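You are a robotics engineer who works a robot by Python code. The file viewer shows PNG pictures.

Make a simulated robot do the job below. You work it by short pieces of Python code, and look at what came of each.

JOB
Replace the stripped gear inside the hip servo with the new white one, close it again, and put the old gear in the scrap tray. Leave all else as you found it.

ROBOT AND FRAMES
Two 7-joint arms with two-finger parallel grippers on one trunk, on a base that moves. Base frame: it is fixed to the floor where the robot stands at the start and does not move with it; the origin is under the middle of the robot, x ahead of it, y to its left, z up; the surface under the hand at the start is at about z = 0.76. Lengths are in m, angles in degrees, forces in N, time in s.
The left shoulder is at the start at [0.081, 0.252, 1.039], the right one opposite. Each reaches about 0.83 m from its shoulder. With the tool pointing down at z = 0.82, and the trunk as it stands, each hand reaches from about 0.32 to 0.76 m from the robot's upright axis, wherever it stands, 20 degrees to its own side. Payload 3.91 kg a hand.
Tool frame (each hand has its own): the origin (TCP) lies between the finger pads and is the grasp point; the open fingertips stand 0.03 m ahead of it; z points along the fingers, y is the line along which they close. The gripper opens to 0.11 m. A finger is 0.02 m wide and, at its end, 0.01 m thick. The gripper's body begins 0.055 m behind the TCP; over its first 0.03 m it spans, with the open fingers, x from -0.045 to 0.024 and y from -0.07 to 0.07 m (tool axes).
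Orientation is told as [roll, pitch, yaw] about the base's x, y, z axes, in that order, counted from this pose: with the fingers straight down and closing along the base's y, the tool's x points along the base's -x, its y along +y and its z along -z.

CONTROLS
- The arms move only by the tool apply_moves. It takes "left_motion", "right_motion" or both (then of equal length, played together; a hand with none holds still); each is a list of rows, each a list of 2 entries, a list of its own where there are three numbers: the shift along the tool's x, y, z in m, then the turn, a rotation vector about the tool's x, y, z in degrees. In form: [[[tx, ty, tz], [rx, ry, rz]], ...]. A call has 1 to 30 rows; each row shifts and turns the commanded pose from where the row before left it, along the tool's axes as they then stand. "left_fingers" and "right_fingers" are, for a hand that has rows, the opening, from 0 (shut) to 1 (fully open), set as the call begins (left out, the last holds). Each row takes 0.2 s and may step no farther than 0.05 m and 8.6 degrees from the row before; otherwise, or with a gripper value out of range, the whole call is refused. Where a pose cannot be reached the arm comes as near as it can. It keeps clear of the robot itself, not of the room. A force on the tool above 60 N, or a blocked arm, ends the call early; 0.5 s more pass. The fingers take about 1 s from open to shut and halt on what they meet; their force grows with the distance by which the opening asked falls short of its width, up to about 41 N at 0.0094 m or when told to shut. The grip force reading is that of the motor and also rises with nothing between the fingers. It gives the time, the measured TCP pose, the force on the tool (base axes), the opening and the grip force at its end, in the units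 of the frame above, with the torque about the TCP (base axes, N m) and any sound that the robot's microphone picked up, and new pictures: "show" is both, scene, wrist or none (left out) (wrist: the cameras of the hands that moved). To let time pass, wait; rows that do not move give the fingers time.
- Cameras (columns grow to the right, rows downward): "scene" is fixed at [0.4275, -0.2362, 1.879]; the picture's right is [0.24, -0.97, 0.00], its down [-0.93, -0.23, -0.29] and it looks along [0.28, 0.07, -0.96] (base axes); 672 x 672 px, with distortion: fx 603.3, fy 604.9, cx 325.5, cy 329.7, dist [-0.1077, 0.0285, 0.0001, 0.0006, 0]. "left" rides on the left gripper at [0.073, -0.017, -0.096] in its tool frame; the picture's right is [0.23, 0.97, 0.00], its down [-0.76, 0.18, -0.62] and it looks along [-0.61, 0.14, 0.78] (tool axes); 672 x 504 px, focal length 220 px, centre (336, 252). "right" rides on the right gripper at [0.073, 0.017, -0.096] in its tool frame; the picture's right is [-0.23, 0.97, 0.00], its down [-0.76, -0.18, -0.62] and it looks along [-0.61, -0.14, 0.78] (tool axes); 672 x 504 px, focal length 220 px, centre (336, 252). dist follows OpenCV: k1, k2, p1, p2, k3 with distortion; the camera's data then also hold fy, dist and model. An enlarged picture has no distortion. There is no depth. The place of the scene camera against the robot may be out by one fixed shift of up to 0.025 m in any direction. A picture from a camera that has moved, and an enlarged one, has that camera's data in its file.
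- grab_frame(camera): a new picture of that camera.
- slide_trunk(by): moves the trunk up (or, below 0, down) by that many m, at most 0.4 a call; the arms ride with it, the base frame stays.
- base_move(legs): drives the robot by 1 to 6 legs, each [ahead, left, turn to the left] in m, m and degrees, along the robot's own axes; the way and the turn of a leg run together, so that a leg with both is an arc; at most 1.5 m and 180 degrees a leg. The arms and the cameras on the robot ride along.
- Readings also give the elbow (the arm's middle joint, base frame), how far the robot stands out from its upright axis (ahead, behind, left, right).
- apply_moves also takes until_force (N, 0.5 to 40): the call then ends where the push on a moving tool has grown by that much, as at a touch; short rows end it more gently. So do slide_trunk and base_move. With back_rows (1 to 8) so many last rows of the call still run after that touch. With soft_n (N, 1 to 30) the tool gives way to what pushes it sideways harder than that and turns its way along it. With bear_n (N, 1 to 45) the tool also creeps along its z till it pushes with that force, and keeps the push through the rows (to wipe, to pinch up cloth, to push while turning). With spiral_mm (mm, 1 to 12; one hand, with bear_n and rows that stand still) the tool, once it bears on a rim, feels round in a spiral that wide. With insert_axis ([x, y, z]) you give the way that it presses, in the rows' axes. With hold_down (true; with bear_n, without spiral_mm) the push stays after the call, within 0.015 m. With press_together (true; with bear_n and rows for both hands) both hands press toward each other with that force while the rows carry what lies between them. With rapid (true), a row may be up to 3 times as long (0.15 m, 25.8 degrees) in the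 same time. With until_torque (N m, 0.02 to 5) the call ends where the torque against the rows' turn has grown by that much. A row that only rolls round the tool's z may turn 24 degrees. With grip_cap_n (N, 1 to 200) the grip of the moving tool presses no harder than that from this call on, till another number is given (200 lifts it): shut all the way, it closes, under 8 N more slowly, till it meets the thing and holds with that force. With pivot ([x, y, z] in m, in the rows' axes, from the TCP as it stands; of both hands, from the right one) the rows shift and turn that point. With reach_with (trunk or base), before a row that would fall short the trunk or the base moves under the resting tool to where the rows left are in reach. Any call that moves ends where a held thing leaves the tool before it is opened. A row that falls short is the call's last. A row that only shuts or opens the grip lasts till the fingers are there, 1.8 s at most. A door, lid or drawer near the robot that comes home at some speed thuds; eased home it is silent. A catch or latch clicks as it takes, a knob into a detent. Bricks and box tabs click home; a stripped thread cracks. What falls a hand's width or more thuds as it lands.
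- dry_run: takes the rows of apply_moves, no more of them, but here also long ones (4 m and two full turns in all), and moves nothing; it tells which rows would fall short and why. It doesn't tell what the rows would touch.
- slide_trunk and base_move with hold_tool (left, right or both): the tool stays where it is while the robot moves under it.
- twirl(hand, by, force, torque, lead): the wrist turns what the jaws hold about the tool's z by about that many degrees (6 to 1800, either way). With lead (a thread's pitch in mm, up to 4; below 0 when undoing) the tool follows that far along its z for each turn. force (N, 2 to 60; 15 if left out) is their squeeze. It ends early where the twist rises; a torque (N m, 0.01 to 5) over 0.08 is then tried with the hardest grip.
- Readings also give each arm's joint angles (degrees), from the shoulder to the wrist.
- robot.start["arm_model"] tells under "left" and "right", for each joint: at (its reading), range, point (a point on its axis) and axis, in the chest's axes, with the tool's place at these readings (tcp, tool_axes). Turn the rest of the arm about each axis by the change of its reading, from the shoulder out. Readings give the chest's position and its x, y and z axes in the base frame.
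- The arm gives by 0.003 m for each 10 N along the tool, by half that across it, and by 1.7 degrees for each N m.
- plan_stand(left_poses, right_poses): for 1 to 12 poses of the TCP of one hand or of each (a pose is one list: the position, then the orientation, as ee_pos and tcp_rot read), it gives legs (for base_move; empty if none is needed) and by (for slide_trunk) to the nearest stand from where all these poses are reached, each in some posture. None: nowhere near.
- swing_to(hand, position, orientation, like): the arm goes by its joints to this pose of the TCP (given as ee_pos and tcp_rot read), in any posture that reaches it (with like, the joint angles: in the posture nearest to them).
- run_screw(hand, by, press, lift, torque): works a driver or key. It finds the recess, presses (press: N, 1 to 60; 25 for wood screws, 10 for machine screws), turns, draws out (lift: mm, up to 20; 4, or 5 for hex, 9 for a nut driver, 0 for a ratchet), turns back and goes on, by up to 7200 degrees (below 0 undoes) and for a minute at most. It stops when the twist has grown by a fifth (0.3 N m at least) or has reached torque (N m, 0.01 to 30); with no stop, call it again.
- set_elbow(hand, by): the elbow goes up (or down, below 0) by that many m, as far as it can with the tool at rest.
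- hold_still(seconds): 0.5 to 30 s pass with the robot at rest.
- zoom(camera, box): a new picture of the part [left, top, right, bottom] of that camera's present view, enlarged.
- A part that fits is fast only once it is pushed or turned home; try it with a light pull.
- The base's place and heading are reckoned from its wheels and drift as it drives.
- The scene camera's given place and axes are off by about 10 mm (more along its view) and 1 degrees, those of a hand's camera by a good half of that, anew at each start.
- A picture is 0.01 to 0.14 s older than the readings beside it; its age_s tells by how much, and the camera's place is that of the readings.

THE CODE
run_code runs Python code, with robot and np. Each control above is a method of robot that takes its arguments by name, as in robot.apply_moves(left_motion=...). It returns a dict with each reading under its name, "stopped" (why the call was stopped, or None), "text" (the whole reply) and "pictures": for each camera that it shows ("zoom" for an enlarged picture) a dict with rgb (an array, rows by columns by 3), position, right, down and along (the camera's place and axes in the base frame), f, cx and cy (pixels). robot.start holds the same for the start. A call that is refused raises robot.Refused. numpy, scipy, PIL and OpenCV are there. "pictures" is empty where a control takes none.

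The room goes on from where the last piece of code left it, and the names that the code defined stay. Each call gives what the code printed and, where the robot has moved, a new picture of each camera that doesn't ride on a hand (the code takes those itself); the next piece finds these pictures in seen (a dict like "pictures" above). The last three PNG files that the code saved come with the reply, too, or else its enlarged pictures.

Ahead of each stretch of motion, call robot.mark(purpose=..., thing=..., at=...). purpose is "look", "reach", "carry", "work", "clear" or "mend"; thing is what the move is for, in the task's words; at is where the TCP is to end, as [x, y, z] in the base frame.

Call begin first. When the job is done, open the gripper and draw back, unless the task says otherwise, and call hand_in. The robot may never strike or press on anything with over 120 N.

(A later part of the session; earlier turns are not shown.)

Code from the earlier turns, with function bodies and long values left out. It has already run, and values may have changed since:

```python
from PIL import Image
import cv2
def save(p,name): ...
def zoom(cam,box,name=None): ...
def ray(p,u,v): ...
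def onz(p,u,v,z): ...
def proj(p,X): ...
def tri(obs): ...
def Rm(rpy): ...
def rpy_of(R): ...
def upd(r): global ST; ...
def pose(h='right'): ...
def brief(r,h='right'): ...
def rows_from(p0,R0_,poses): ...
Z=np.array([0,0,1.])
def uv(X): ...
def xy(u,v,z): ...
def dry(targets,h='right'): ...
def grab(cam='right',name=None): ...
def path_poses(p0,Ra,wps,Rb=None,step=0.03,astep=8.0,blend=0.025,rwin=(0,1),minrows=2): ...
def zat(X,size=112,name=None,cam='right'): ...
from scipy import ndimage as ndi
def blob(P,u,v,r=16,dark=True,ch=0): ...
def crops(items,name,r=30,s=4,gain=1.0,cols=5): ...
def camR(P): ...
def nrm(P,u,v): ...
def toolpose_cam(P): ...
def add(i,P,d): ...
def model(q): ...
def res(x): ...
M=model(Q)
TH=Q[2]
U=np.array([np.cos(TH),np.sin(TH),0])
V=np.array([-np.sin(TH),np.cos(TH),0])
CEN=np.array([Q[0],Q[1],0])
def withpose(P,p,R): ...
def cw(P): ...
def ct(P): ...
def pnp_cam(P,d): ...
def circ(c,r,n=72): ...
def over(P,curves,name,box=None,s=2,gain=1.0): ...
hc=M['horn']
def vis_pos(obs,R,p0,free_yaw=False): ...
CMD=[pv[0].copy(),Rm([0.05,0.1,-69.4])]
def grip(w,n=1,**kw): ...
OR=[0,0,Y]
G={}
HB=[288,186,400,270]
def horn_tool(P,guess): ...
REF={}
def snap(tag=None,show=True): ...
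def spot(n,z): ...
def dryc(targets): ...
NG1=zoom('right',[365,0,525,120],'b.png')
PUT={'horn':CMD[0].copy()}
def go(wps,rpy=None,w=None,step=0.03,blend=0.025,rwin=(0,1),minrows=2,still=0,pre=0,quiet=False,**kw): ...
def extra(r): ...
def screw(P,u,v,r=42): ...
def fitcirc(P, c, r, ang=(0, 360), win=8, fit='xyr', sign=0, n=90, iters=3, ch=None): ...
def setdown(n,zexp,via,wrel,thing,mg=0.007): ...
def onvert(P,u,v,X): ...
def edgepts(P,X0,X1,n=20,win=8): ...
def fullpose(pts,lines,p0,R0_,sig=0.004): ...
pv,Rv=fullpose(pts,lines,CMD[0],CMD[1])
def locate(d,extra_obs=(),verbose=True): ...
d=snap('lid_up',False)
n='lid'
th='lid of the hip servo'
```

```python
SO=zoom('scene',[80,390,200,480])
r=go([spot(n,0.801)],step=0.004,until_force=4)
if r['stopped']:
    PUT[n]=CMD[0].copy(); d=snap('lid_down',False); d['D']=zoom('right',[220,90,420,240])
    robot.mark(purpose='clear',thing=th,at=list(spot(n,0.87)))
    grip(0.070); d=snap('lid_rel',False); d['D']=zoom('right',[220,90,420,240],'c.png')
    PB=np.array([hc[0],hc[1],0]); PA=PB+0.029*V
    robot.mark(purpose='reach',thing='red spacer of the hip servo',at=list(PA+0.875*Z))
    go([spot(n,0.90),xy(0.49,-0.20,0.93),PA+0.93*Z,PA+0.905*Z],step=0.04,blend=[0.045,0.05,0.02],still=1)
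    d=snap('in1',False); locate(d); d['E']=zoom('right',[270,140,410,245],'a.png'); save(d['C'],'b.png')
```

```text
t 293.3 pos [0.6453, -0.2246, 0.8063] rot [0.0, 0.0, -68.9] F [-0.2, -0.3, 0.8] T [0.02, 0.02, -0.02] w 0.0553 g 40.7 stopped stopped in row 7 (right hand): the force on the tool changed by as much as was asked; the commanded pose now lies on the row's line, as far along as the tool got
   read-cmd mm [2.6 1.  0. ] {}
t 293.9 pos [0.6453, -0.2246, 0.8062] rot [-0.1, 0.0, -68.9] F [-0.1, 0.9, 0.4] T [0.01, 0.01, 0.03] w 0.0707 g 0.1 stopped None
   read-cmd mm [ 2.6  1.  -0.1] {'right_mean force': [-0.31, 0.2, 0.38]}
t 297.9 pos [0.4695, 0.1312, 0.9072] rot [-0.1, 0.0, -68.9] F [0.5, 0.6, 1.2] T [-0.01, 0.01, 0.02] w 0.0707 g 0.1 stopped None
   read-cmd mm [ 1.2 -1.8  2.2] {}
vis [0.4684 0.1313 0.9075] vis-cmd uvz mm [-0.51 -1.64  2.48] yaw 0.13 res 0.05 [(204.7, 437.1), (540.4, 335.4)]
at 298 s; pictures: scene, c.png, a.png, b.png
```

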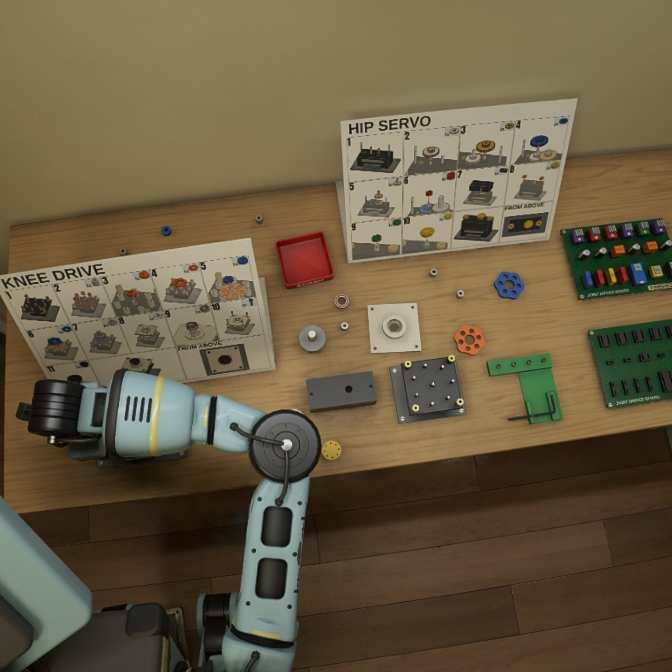

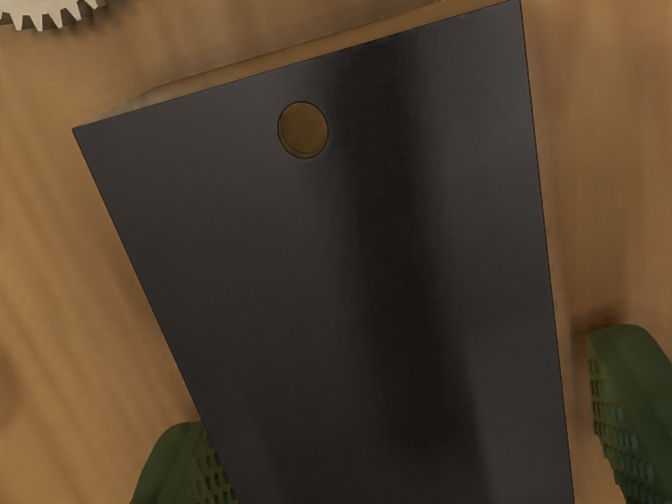

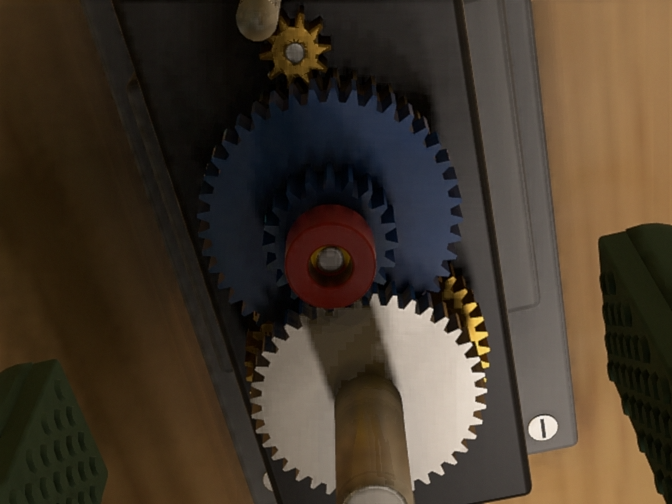

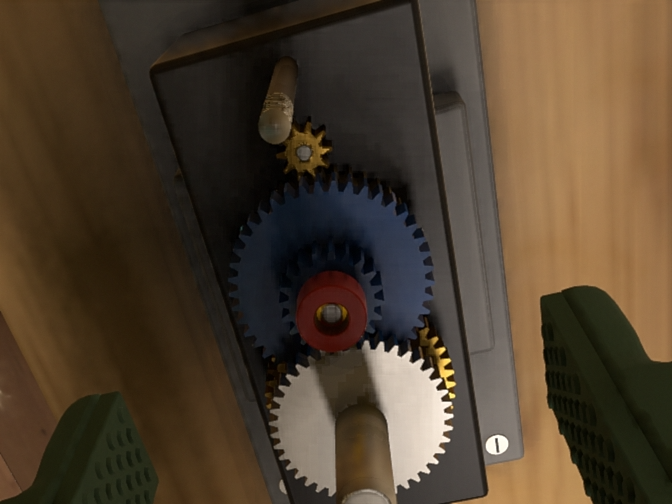

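```python
def pose_screws(d):
    p,R=d['cmd']; ob=[]
    for k in('sNL','sFL','sFR'):
        for B in (d['B'],d['C']):
            u,v=proj(withpose(B,p,R),M[k])[0]
            if 30<u<640 and 35<v<480: ob.append((B,M[k],*screw(B,u,v,42 if k!='sFR' else 22))); break
    return ob
ob=pose_screws(d); print([(round(o[2],1),round(o[3],1)) for o in ob])
pv,Rv=fullpose(ob,[],CMD[0],CMD[1],sig=0.002)
CMD[0]=pv.copy(); E=withpose(d['E'],pv,Rv); Cw=withpose(d['C'],pv,Rv)
M['shaft']=PB+0.8765*Z
SOc=pnp_cam(SO,dict(sNL=screw(SO,118,488,20),sNR=screw(SO,567,427,20),sFR=screw(SO,554,218,20),shaft=(282,305)))
def rel(X): X=np.array(X)-CEN; return (np.array([X@U,X@V,X[2]])*1e3).round(1)
for nme,a,b in [('pinA top',(213,327),(330.5,259)),('red top',(211.5,326.5),(330,266)),('out top',(314,320),(368,398)),('blue top',(227,334),(330,213))]:
    X,e=tri([(SOc,*a),(E,*b)]); print(nme,rel(X),e)
X,e=tri([(SOc,70,338),(Cw,273,128)]); print('studL tip',rel(X),e)
X,e=tri([(SOc,110,276),(Cw,151,70)]); print('deck corner (wrong pair test)',rel(X),e)
X,e=tri([(SOc,110,276),(Cw,414,2)]); print('deck corner FL',rel(X),e)
X,e=tri([(SOc,112,443),(Cw,151,70)]); print('deck corner NL',rel(X),e)
over(SOc,[],'a.png',box=(130,230,420,420),s=4,gain=1.4); over(E,[],'b.png',box=(180,0,520,504),s=2,gain=1.6)
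```

```text
[(204.7, 437.1), (540.4, 335.4), (497.0, 444.8)]
pose [0.4685 0.1314 0.9075] d uvz mm [-0.38 -1.63  2.53] rpy [ -0.    -0.   -68.99] res 0.09 1.0
pnp [-0.  -0.1  0.2 -0.  -0.1  0.1 -0.  -0. ] [-0.0015 -0.0097  0.0112 -0.0024  0.0005 -0.0084]
pinA top [  0.3  16.2 849.7] [0.3, 0.3]
red top [  0.1  16.  851.8] [0.3, 0.3]
out top [ -0.2 -13.6 842. ] [0.0, 0.0]
blue top [  0.3  17.2 833.1] [0.1, 0.1]
studL tip [ -0.1  54.9 867.5] [0.1, 0.1]
deck corner (wrong pair test) [  1.6  54.1 873.8] [20.6, 20.6]
deck corner FL [ 27.1  60.3 816.6] [0.3, 0.3]
deck corner NL [-27.1  61.3 815. ] [0.0, 0.0]
at 298 s; pictures: a.png, b.png
```

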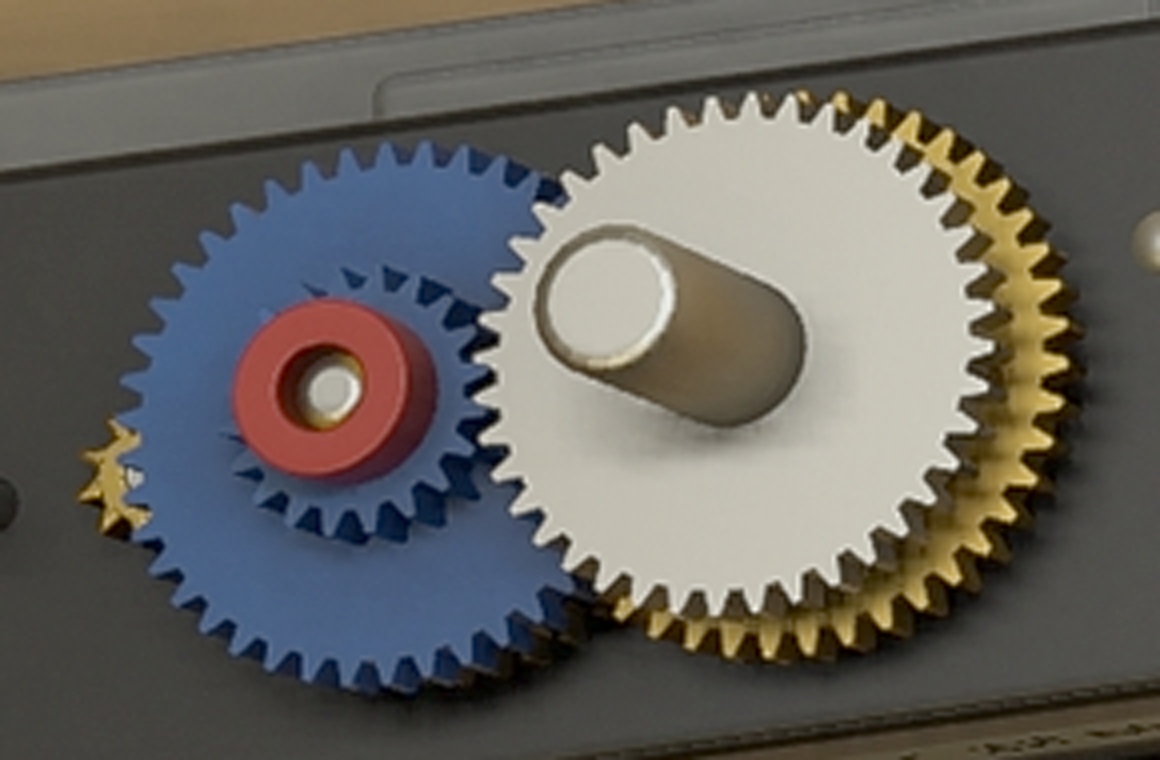

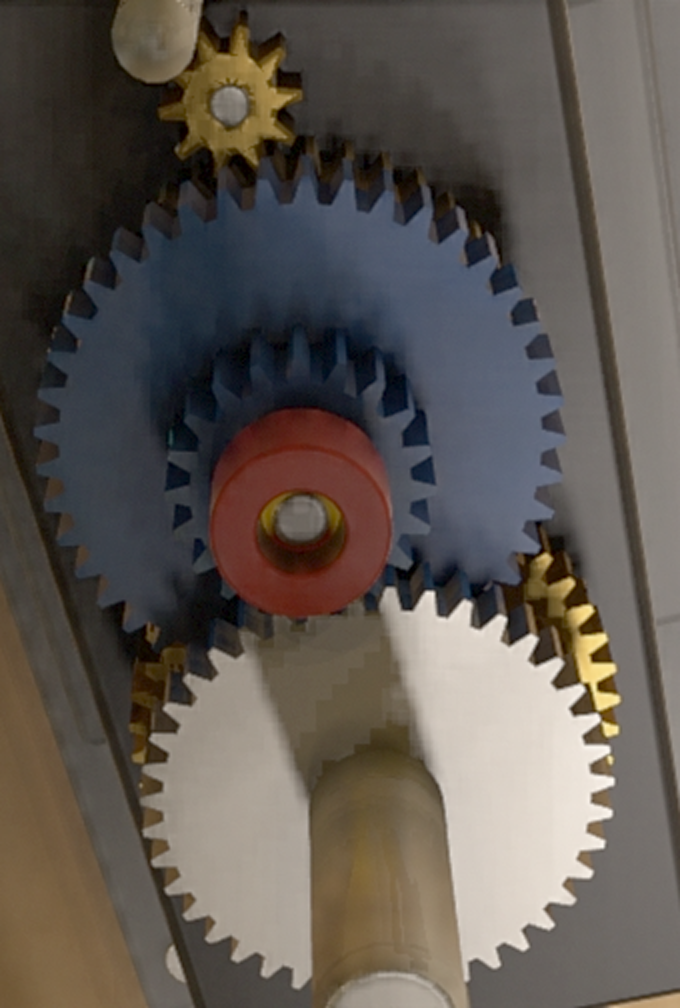

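```python
PA=CEN+0.016*V; PB=CEN-0.014*V
G['red']=PA+0.875*Z; th='red spacer of the hip servo'
robot.mark(purpose='reach',thing=th,at=list(G['red']))
go([G['red']],OR,w=0.028,step=0.008,still=1)
d=snap('red_pre',False); q=locate(d); At=ct(d['A']); cr,rr=fitcirc(At,[0,0,q[2]-0.8518],0.0075,win=10); save(d['A'],'a.png')
over(At,[circ(cr,rr),circ(cr,0.0035)],'b.png',box=(150,60,480,330),s=3,gain=1.6)
```

```text
t 299.4 pos [0.4677, 0.135, 0.8738] rot [-0.1, 0.0, -68.9] F [0.5, -0.3, 0.0] T [0.02, -0.03, 0.01] w 0.0281 g 0.2 stopped None
   read-cmd mm [-0.2  0.9 -1.2] {}
no screws in view
circle mm [-0.76  0.13 23.2 ] r 7.02 med res mm 0.054
at 299 s; pictures: scene, a.png, b.png
```

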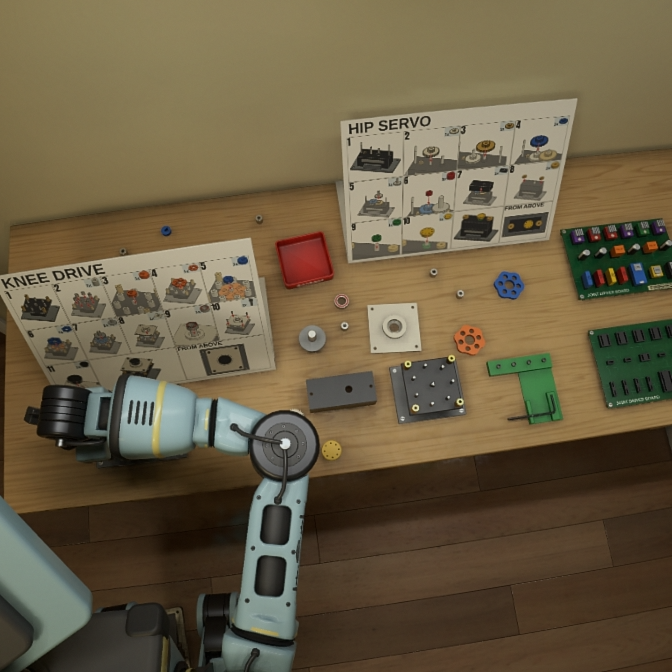

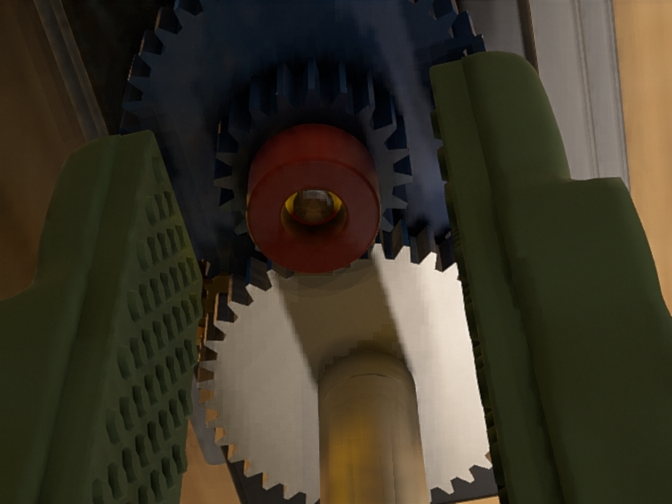

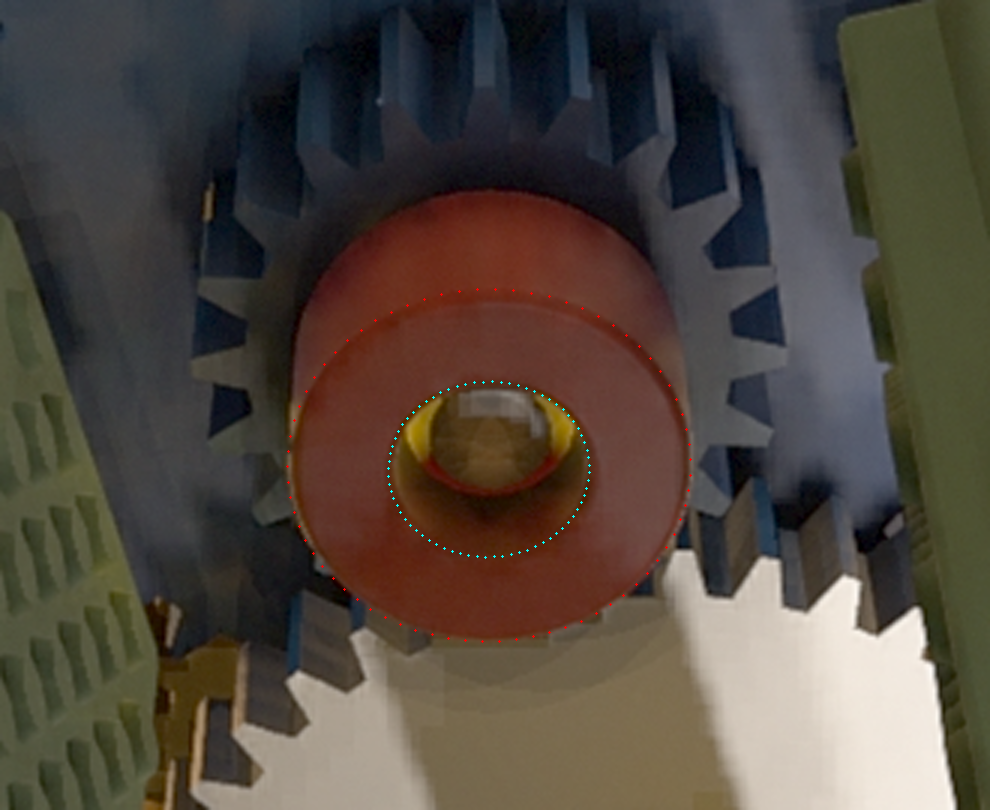

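```python
FULL=dict(f=220.,cx=336.,cy=252.)
def snap(tag=None,show=True):
    A=zoom('right',HB,'a.png' if show else None)
    q=proj(withpose(FULL,*CMD),np.array([M['sNL'],M['sFL']])).mean(0); u=int(np.clip(q[0]-80,0,512)); v=int(np.clip(q[1]-60,0,384))
    B=zoom('right',[u,v,u+160,v+120],'b.png' if show else None); C=zoom('right',[250,120,430,255],'c.png' if show else None)
    d=dict(A=A,B=B,C=C,cmd=(CMD[0].copy(),CMD[1].copy()),read=pose())
    if tag: REF[tag]=d
    return d
grip(0.0,grip_cap_n=18)
d=snap('red_on',False); q=locate(d); At=ct(d['A']); cr,rr=fitcirc(At,[0,0,q[2]-0.8518],0.007,win=10)
robot.mark(purpose='carry',thing=th,at=list(spot('red',0.794)))
go([G['red']+0.030*Z],step=0.008,until_force=10)
d=snap('red_up'); q=locate(d); At=ct(d['A']); fitcirc(At,cr,0.007,win=10)
```

```text
t 300.6 pos [0.4678, 0.1353, 0.8738] rot [-0.1, 0.0, -68.9] F [0.7, 0.2, -0.1] T [-0.02, -0.01, -0.01] w 0.0131 g 17.6 stopped None
   read-cmd mm [-0.1  1.2 -1.2] {'right_mean force': [-0.22, -0.13, 0.09]}
vis [0.4674 0.1346 0.8743] vis-cmd uvz mm [-0.28  0.7  -0.69] yaw 0.15 res 0.05 [(147.3, 314.3), (531.1, 200.1)]
circle mm [-1.01 -0.45 22.51] r 6.91 med res mm 0.123
t 302.5 pos [0.469, 0.135, 0.9043] rot [-0.1, 0.0, -68.9] F [-0.3, 0.4, -0.3] T [-0.02, 0.0, -0.02] w 0.0131 g 16.5 stopped None
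   read-cmd mm [ 1.1  0.9 -0.7] {}
vis [0.4673 0.1354 0.9044] vis-cmd uvz mm [-0.08  1.5  -0.59] yaw 0.13 res 0.04 [(174.0, 315.2), (509.6, 215.0)]
circle mm [-0.89 -0.47 22.51] r 6.93 med res mm 0.114
at 302 s; pictures: scene, a.png, b.png, c.png
```

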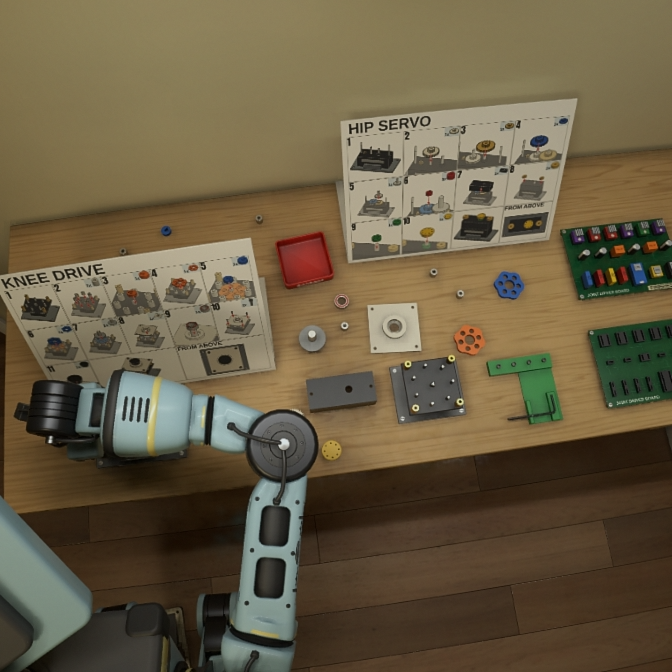

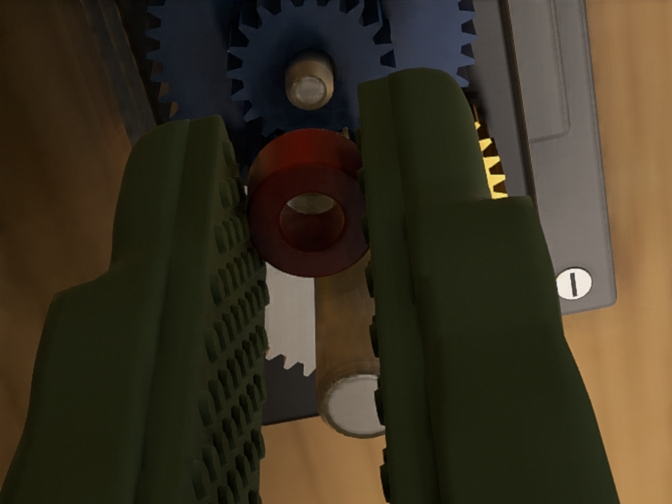

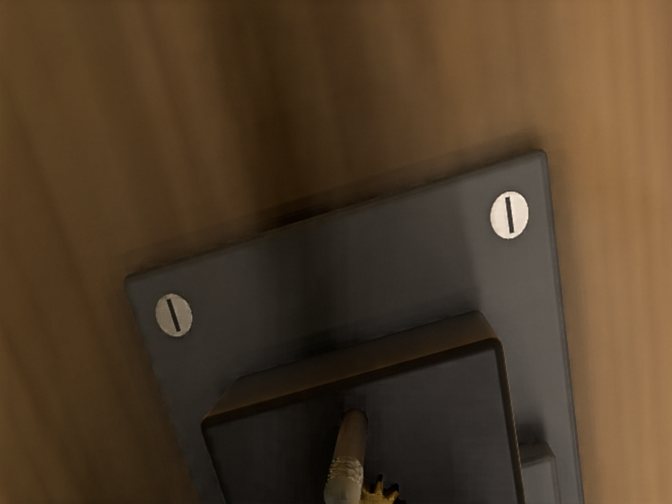

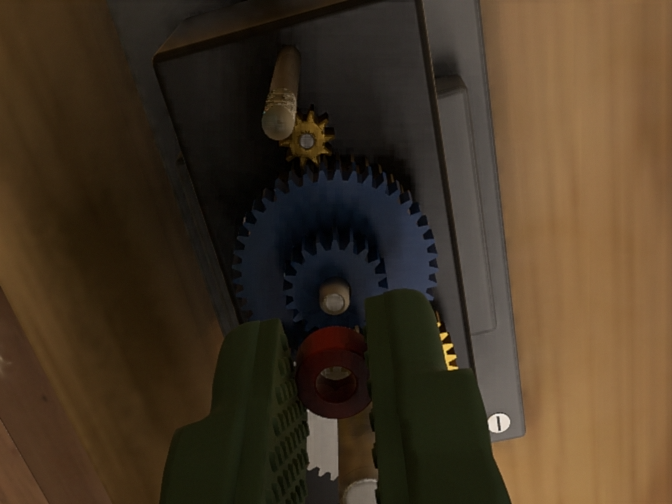

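```python
if setdown('red',0.792,[G['red']+0.043*Z+0.012*V,spot('red',0.918)],0.028,th,mg=0.009):
    save(REF['red_rel']['A'],'c.png')
    G['out']=PB+0.882*Z; th='output gear of the hip servo'
    robot.mark(purpose='reach',thing=th,at=list(G['out']))
    go([spot('red',0.925),G['out']+0.043*Z,G['out']+0.004*Z],step=0.04,blend=[0.035,0.015],still=1)
    d=snap('out_pre',False); q=locate(d); save(d['A'],'a.png'); save(d['C'],'b.png')
    At=ct(d['A']); cs,rs=fitcirc(At,[0,0,q[2]-0.8765],0.0045,sign=-1,win=12)
```

```text
t 304.7 pos [0.3705, 0.2332, 0.8013] rot [-0.1, 0.0, -68.9] F [-0.2, 0.6, -0.1] T [-0.01, -0.02, 0.03] w 0.0131 g 16.8 stopped None
   read-cmd mm [-0.9  0.4  0.3] {}
t 306.3 pos [0.37, 0.2337, 0.7895] rot [-0.1, 0.1, -68.9] F [0.0, 0.7, 0.8] T [0.02, 0.01, 0.02] w 0.0131 g 17.0 stopped stopped in row 5 (right hand): the force on the tool changed by as much as was asked; the commanded pose now lies on the row's line, as far along as the tool got
   read-cmd mm [-1.4  0.9  0. ] {}
t 306.8 pos [0.3701, 0.2336, 0.7895] rot [-0.1, 0.1, -68.9] F [-0.4, -0.6, 0.6] T [0.0, 0.01, 0.0] w 0.0278 g 0.1 stopped None
   read-cmd mm [-1.3  0.8  0. ] {'right_mean force': [-0.03, 0.46, -0.06]}
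t 309.6 pos [0.4792, 0.1067, 0.8862] rot [-0.1, 0.0, -68.9] F [0.2, 0.0, 0.1] T [-0.05, -0.01, -0.04] w 0.0278 g 0.1 stopped None
   read-cmd mm [0.6 0.7 0.2] {}
vis [0.4781 0.1065 0.8864] vis-cmd uvz mm [-0.27  0.65  0.4 ] yaw 0.16 res 0.06 [(141.2, 272.5), (542.4, 138.1)]
circle mm [-0.3 -0.3  9.9] r 4.97 med res mm 0.06
at 310 s; pictures: scene, c.png, a.png, b.png
```

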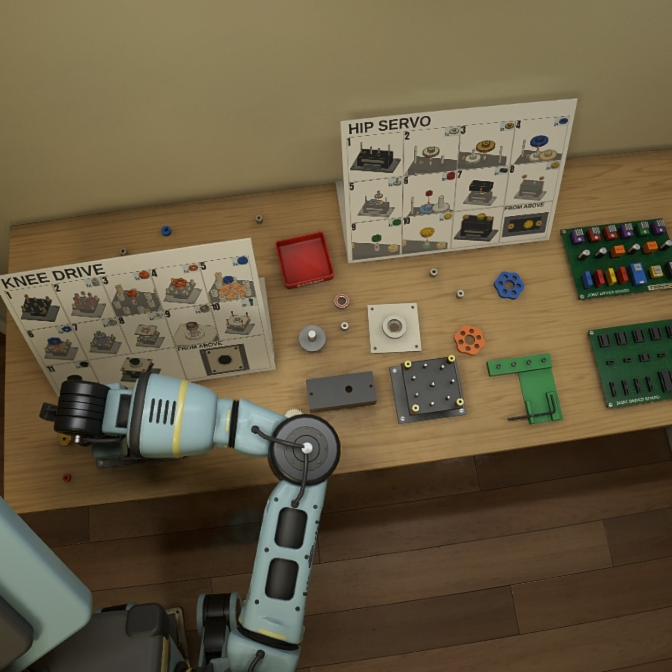

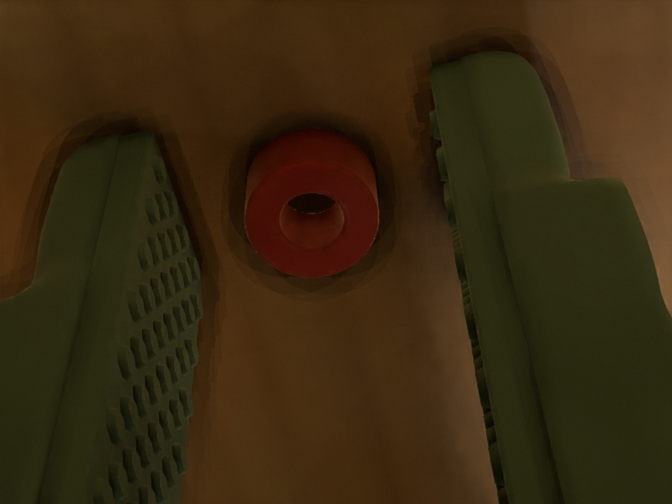

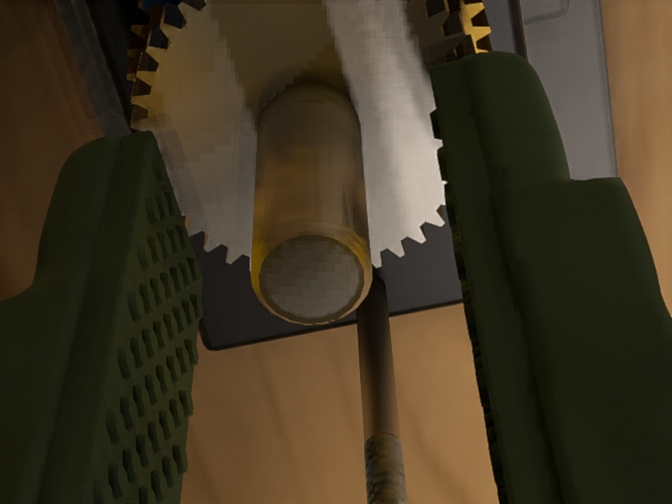

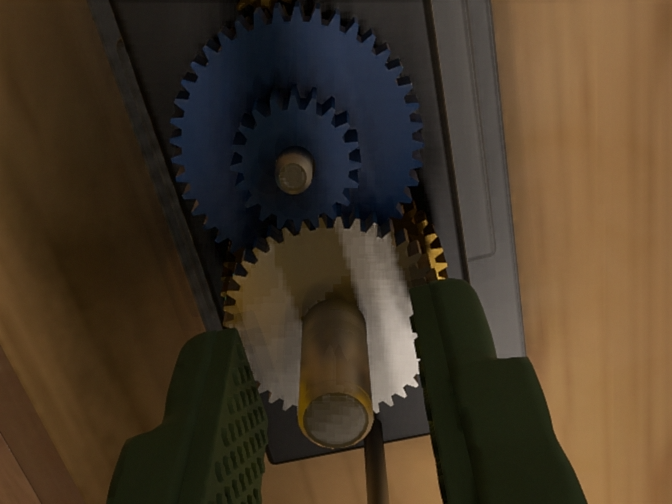

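```python
G['out']=CMD[0].copy()
grip(0.0,grip_cap_n=25)
MB=[280,140,392,224]
d=snap('out_on',False); d['E']=zoom('right',MB,'a.png'); q=locate(d); At=ct(d['A']); cs,rs=fitcirc(At,[0,0,q[2]-0.8765],0.005,sign=-1,win=12)
robot.mark(purpose='carry',thing=th,at=list(spot('out',0.81)))
go([G['out']+0.028*Z],step=0.008,until_force=10)
d=snap('out_up',False); d['E']=zoom('right',MB,'b.png'); save(d['C'],'c.png'); q=locate(d); At=ct(d['A']); fitcirc(At,cs,0.005,sign=-1,win=12)
```

```text
t 310.8 pos [0.4792, 0.1069, 0.8862] rot [-0.1, 0.0, -68.9] F [-0.6, -0.3, -0.4] T [0.0, 0.0, 0.0] w 0.0109 g 23.4 stopped None
   read-cmd mm [0.6 0.9 0.2] {'right_mean force': [0.08, 0.14, 0.11]}
vis [0.4782 0.107  0.8864] vis-cmd uvz mm [-0.04  0.99  0.44] yaw 0.23 res 0.08 [(141.3, 274.8), (542.1, 141.5)]
circle mm [-0.27 -0.47  9.94] r 5.01 med res mm 0.08
t 312.4 pos [0.4799, 0.1073, 0.9142] rot [-0.1, 0.1, -68.9] F [0.0, 0.3, -0.6] T [0.01, 0.02, -0.04] w 0.0109 g 24.2 stopped None
   read-cmd mm [1.3 1.3 0.2] {}
vis [0.4794 0.107  0.9154] vis-cmd uvz mm [1.15 0.64 1.39] yaw 0.17 res 0.06 [(159.3, 282.5), (510.0, 166.4)]
circle mm [-0.35  0.2   9.94] r 4.33 med res mm 0.091
at 312 s; pictures: scene, a.png, b.png, c.png
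```

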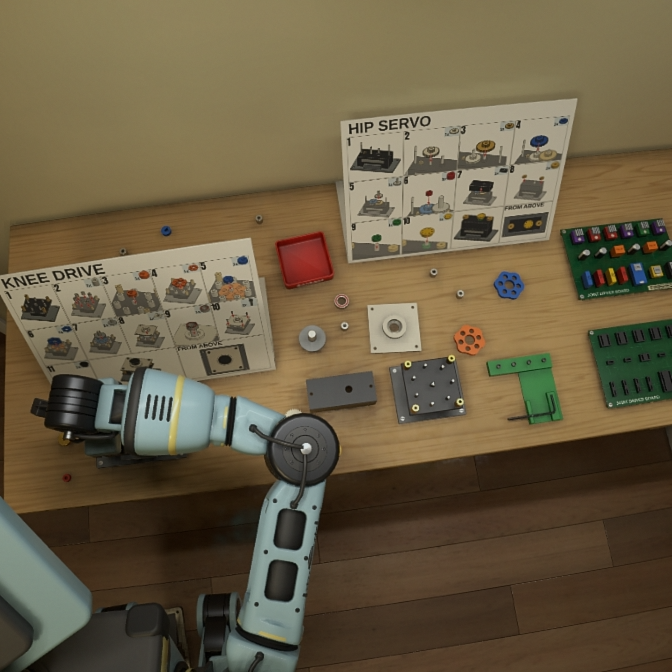

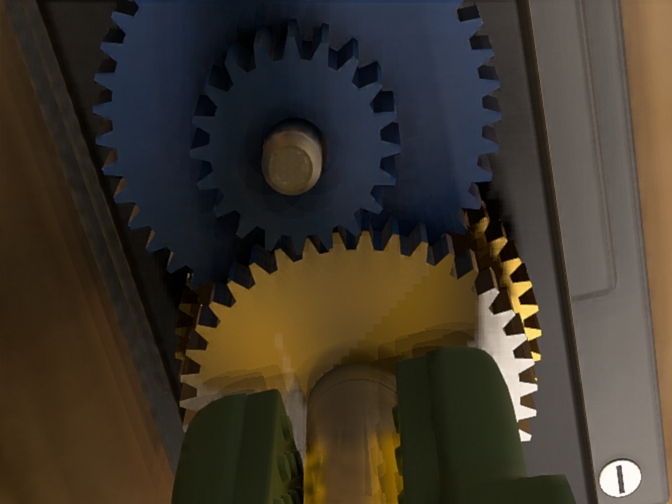

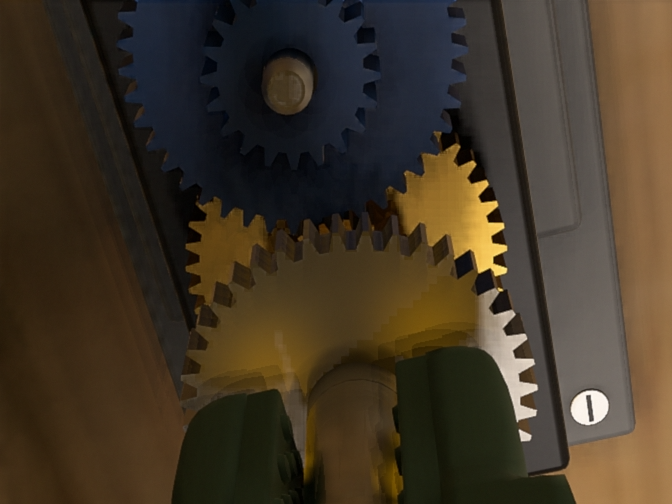

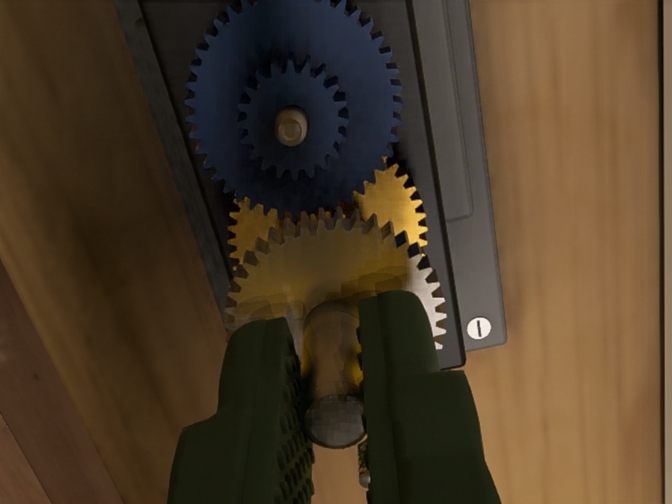

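```python
if setdown('out',0.811,[G['out']+0.052*Z,xy(0.43,-0.18,0.935),spot('out',0.89)],0.036,th,mg=0.010):
    REF['out_rel']['E']=zoom('right',MB,'c.png')
    G['blue']=PA+0.8665*Z; th='blue gear of the hip servo'
    robot.mark(purpose='reach',thing=th,at=list(G['blue']))
    go([spot('out',0.915),xy(0.47,-0.10,0.925),PA+0.915*Z,PA+0.880*Z],step=0.04,blend=[0.04,0.03,0.02],still=1)
    d=snap('blue_pre',False); q=locate(d); d['E']=zoom('right',[275,155,405,253],'a.png'); save(d['C'],'b.png')
```

```text
t 314.6 pos [0.4693, -0.0517, 0.8204] rot [-0.1, 0.0, -68.9] F [0.0, -0.6, -0.4] T [0.0, 0.0, -0.02] w 0.0109 g 23.6 stopped None
   read-cmd mm [ 0.2 -0.6 -0.6] {}
t 316.4 pos [0.4697, -0.0509, 0.8096] rot [-0.1, 0.0, -68.9] F [0.6, 0.1, -0.3] T [0.0, -0.01, 0.0] w 0.0109 g 24.4 stopped stopped in row 6 (right hand): the force on the tool changed by as much as was asked; the commanded pose now lies on the row's line, as far along as the tool got
   read-cmd mm [0.6 0.2 0. ] {}
t 317.2 pos [0.4697, -0.051, 0.8096] rot [-0.1, 0.0, -68.9] F [-1.1, -0.2, 0.1] T [0.0, 0.03, -0.03] w 0.036 g 0.0 stopped None
   read-cmd mm [0.6 0.1 0. ] {'right_mean force': [0.07, 0.18, -0.2]}
t 319.9 pos [0.4665, 0.1352, 0.8782] rot [0.0, 0.0, -68.9] F [0.6, -0.4, -0.3] T [0.01, -0.04, 0.01] w 0.036 g 0.0 stopped None
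   read-cmd mm [-1.4  1.1 -1.8] {}
vis [0.4664 0.1358 0.8784] vis-cmd uvz mm [-0.75  2.17 -1.59] yaw 0.28 res 0.1 [(157.7, 323.5), (533.2, 213.4)]
at 320 s; pictures: scene, c.png, a.png, b.png
```

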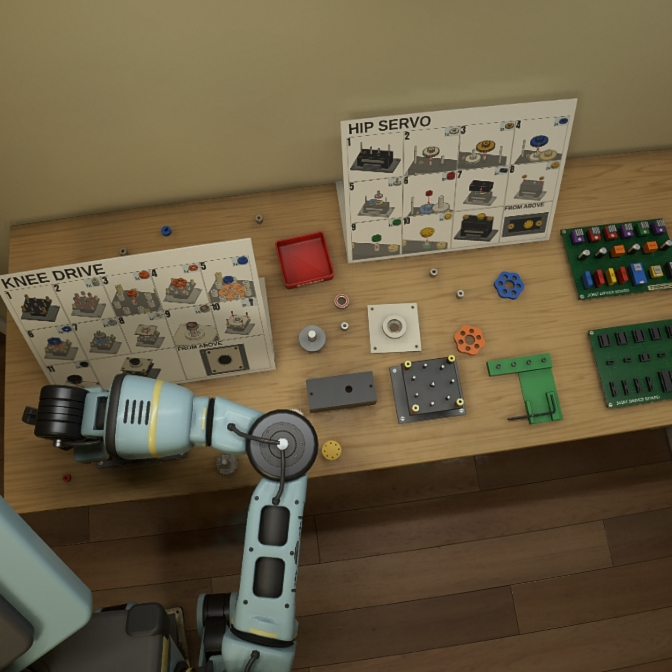

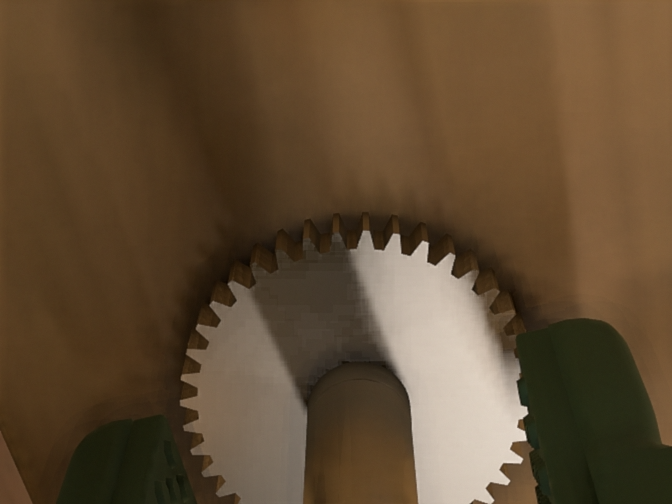

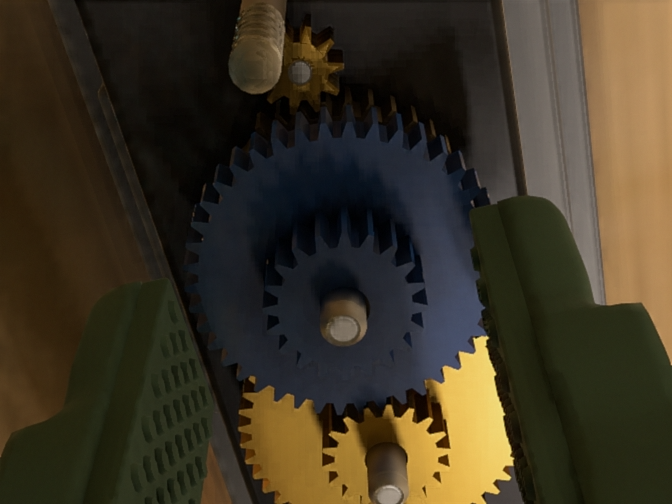

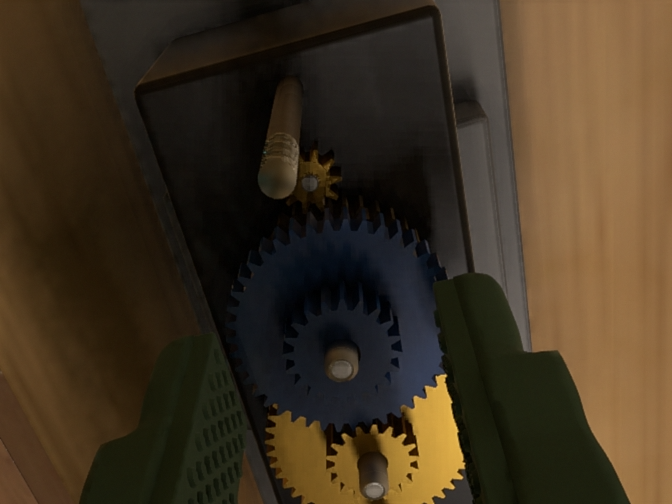

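```python
def rect(P,c,z,half=0.027,res=0.00008,ax=(U,V),gain=1.5):
    n=int(2*half/res); g=(np.arange(n)+.5)*res-half
    X=np.array([c[0],c[1],z])+(-g[:,None,None])*ax[0]+(-g[None,:,None])*ax[1]
    q=proj(P,X.reshape(-1,3)).reshape(n,n,2).astype(np.float32)-.5
    im=cv2.remap(P['rgb'],q[...,0],q[...,1],cv2.INTER_CUBIC); return np.clip(255*(im/255.)**(1/gain),0,255).astype(np.uint8)
def gear_outline(N,ph,rt=None,rr=None,tw=0.28,rw=1.0,k=4):
    rt=(N/2+1)*1e-3 if rt is None else rt; rr=(N/2-1.25)*1e-3 if rr is None else rr
    pts=[];nr=[]
    for i in range(N):
        a=ph+2*np.pi*i/N; pol=[(rr,a-rw*1e-3/rr),(rt,a-tw*1e-3/rt),(rt,a+tw*1e-3/rt),(rr,a+rw*1e-3/rr),(rr,a+2*np.pi/N-rw*1e-3/rr)]
        pol=np.array([[r*np.cos(t),r*np.sin(t),0] for r,t in pol])
        for j,m in enumerate((k,1,k,2)):
            e=pol[j+1]-pol[j]; nn=np.array([e[1],-e[0],0])/np.linalg.norm(e)
            for t in (np.arange(m)+.5)/m: pts.append(pol[j]+t*e); nr.append(nn)
    return np.array(pts),np.array(nr)
def teeth(P,c,r,Ns,ang=(0,360)):
    im=ndi.gaussian_filter(P['rgb'].astype(float),(.7,.7,0)); a=np.radians(np.arange(ang[0],ang[1],.25)); out=[]
    q=proj(P,np.array(c)+r*np.stack([np.cos(a),np.sin(a),0*a],1))
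    s=np.log(5+ndi.map_coordinates(im.mean(2),[q[:,1]-.5,q[:,0]-.5],order=1,mode='nearest')); s-=ndi.gaussian_filter1d(s,360*4/np.mean(Ns)*.6)
    return {N:round(float(abs((s*np.exp(1j*N*a)).mean())),3) for N in Ns}
def fitgear(P,c,N,ang=(0,360),fitz=False,rt=None,ph0=None,verbose=True,span=0.0012,**kw):
    # level gear face at height c[2] in P's frame; ang: visible arcs (deg, in that frame)
    im=np.log(8+ndi.gaussian_filter(P['rgb'].astype(float),(.8,.8,0))); c=np.array(c,float); arcs=np.array(ang,float).reshape(-1,2)
    def score(y,dl=0.00018):
        pts,nr=gear_outline(N,y[3],rt=rt,**kw); a=np.degrees(np.arctan2(pts[:,1],pts[:,0])); m=np.zeros(len(a),bool)
        for a0,a1 in arcs: m|=((a-a0)%360)<=(a1-a0)
        pts,nr=pts[m]+np.array([y[0],y[1],y[2] if fitz else c[2]]),nr[m]
        q1,q2=proj(P,pts-dl*nr)-.5,proj(P,pts+dl*nr)-.5
        dv=np.stack([ndi.map_coordinates(im[...,k],q1[:,::-1].T,order=1,mode='nearest')-ndi.map_coordinates(im[...,k],q2[:,::-1].T,order=1,mode='nearest') for k in range(3)],1)
        return np.mean(np.sqrt(np.linalg.norm(dv,axis=1)+.01))
    from scipy.optimize import minimize
    cand=[]; phs=np.arange(8)/8*2*np.pi/N if ph0 is None else [ph0]
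    for dx in np.arange(-span,span+1e-9,.0004):
        for dy in np.arange(-span,span+1e-9,.0004):
            for ph in phs: y=np.array([c[0]+dx,c[1]+dy,c[2],ph]); cand.append((score(y,.0003),y))
    cand.sort(key=lambda t:-t[0]); sc=np.array([3e-4,3e-4,5e-4,.3/N]); best=None
    for s0,y0 in cand[:3]:
        o=minimize(lambda t:-score(y0+t*sc),np.zeros(4),method='Nelder-Mead',options=dict(initial_simplex=np.vstack([np.zeros(4),np.eye(4)]),xatol=.02,fatol=1e-5))
        if best is None or o.fun<best[0]: best=(o.fun,y0+o.x*sc)
    y=best[1]; cc=np.array([y[0],y[1],y[2] if fitz else c[2]]); ph=y[3]%(2*np.pi/N)
    if verbose: print('gear N',N,'c mm',(cc*1e3).round(2),'rel',rel(cc) if cc[2]>.5 else '','phase deg',round(np.degrees(ph),2),'score',round(-best[0],3))
    return cc,ph
def gcurve(c,N,ph,**kw): return gear_outline(N,ph,**kw)[0]+c
pv,Rv=fullpose(pose_screws(d)[:2],[],CMD[0],CMD[1],sig=0.001); E=withpose(d['E'],pv,Rv)
print(teeth(E,PA+0.8345*Z,0.021,range(39,46),(60,170))); print(teeth(E,PA+0.8425*Z,0.010,range(17,23),(0,220))); print(teeth(E,PB+0.8355*Z,0.009,range(15,21),(20,200)))
Image.fromarray(np.hstack([rect(E,PA,0.8345),rect(E,PA,0.8425)])).save('a.png')
NGc=cw(NG1); g0=onz(NGc,339,274,0.775); print(uv(g0))
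Image.fromarray(np.hstack([rect(NGc,g0,0.767),rect(NGc,g0,0.775)])).save('b.png')
print(teeth(NGc,[g0[0],g0[1],0.767],0.019,range(35,42)),teeth(NGc,g0,0.007,range(12,18)))
```

```text
pose [0.4663 0.1358 0.8783] d uvz mm [-0.86  2.19 -1.67] rpy [ -0.     0.   -69.05] res 0.27 1.7
{39: 0.157, 40: 0.251, 41: 0.267, 42: 0.193, 43: 0.069, 44: 0.058, 45: 0.111}
{17: 0.086, 18: 0.137, 19: 0.32, 20: 0.171, 21: 0.096, 22: 0.066}
{15: 0.132, 16: 0.379, 17: 0.349, 18: 0.092, 19: 0.214, 20: 0.184}
[ 0.4839 -0.3481  0.775 ]
{35: 0.02, 36: 0.018, 37: 0.053, 38: 0.254, 39: 0.073, 40: 0.028, 41: 0.01} {12: 0.009, 13: 0.014, 14: 0.037, 15: 0.055, 16: 0.19, 17: 0.046}
at 320 s; pictures: a.png, b.png
```

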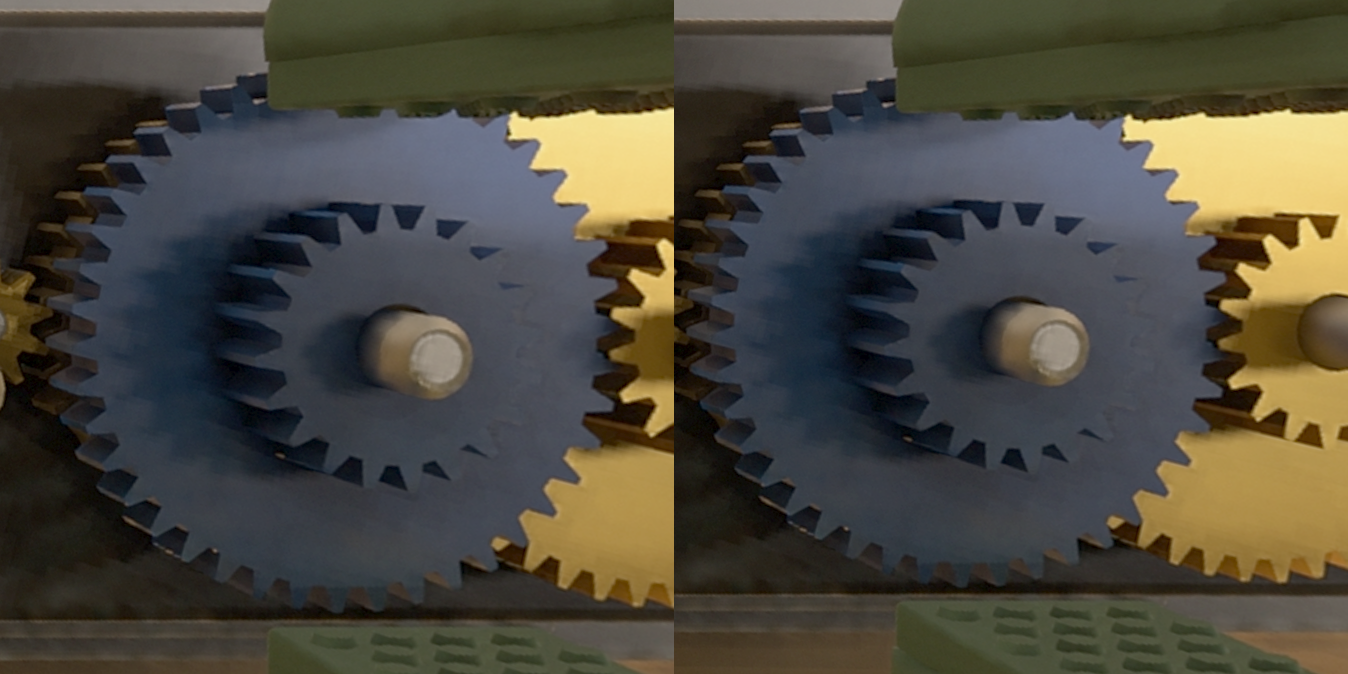

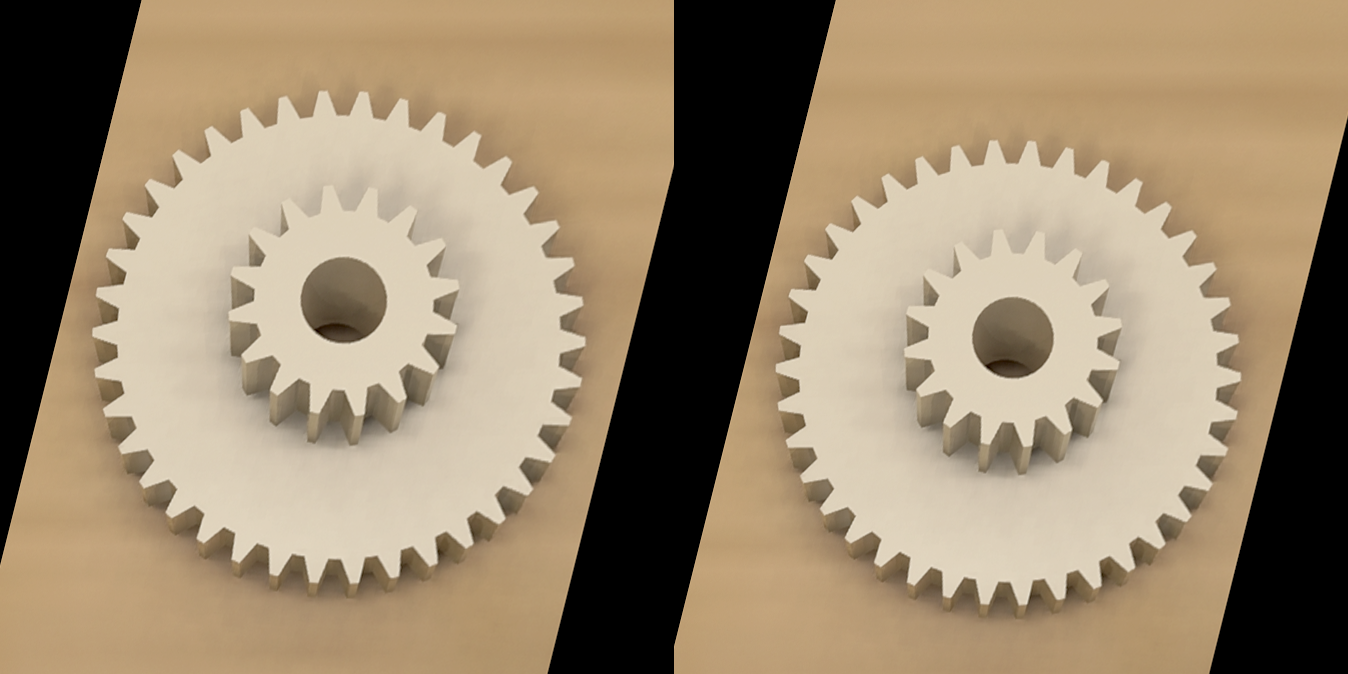

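```python
a0=np.degrees(TH)
cw1,p1=fitgear(E,PA+0.835*Z,42,ang=(a0+40,a0+310),fitz=True,rt=0.0219)
cp1,p2=fitgear(E,PA+0.843*Z,20,ang=(a0-30,a0+200),fitz=True,rt=0.0109)
cb1,p3=fitgear(E,PB+0.836*Z,18,ang=(a0-20,a0+200),fitz=False,rt=0.0099)
cpin,rp=fitcirc(E,PA+0.850*Z,0.002,sign=-1,win=5); print(rel(cpin))
over(E,[gcurve(cw1,42,p1,rt=.0219),gcurve(cp1,20,p2,rt=.0109),gcurve(cb1,18,p3,rt=.0099),circ(cpin,rp,30)],'a.png',box=(170,80,520,504),s=2.6,gain=1.8)
```

```text
gear N 42 c mm [467.93 134.5  836.58] rel [  0.2  16.4 836.6] phase deg 2.0 score 0.927
gear N 20 c mm [467.88 134.95 845.38] rel [  0.3  16.8 845.4] phase deg 8.46 score 1.018
gear N 18 c mm [478.56 105.45 836.  ] rel [ -0.2 -14.6 836. ] phase deg 17.43 score 1.181
circle mm [467.63 134.65 850.  ] r 1.78 med res mm 0.033
[ -0.   16.6 850. ]
at 320 s; pictures: a.png
```

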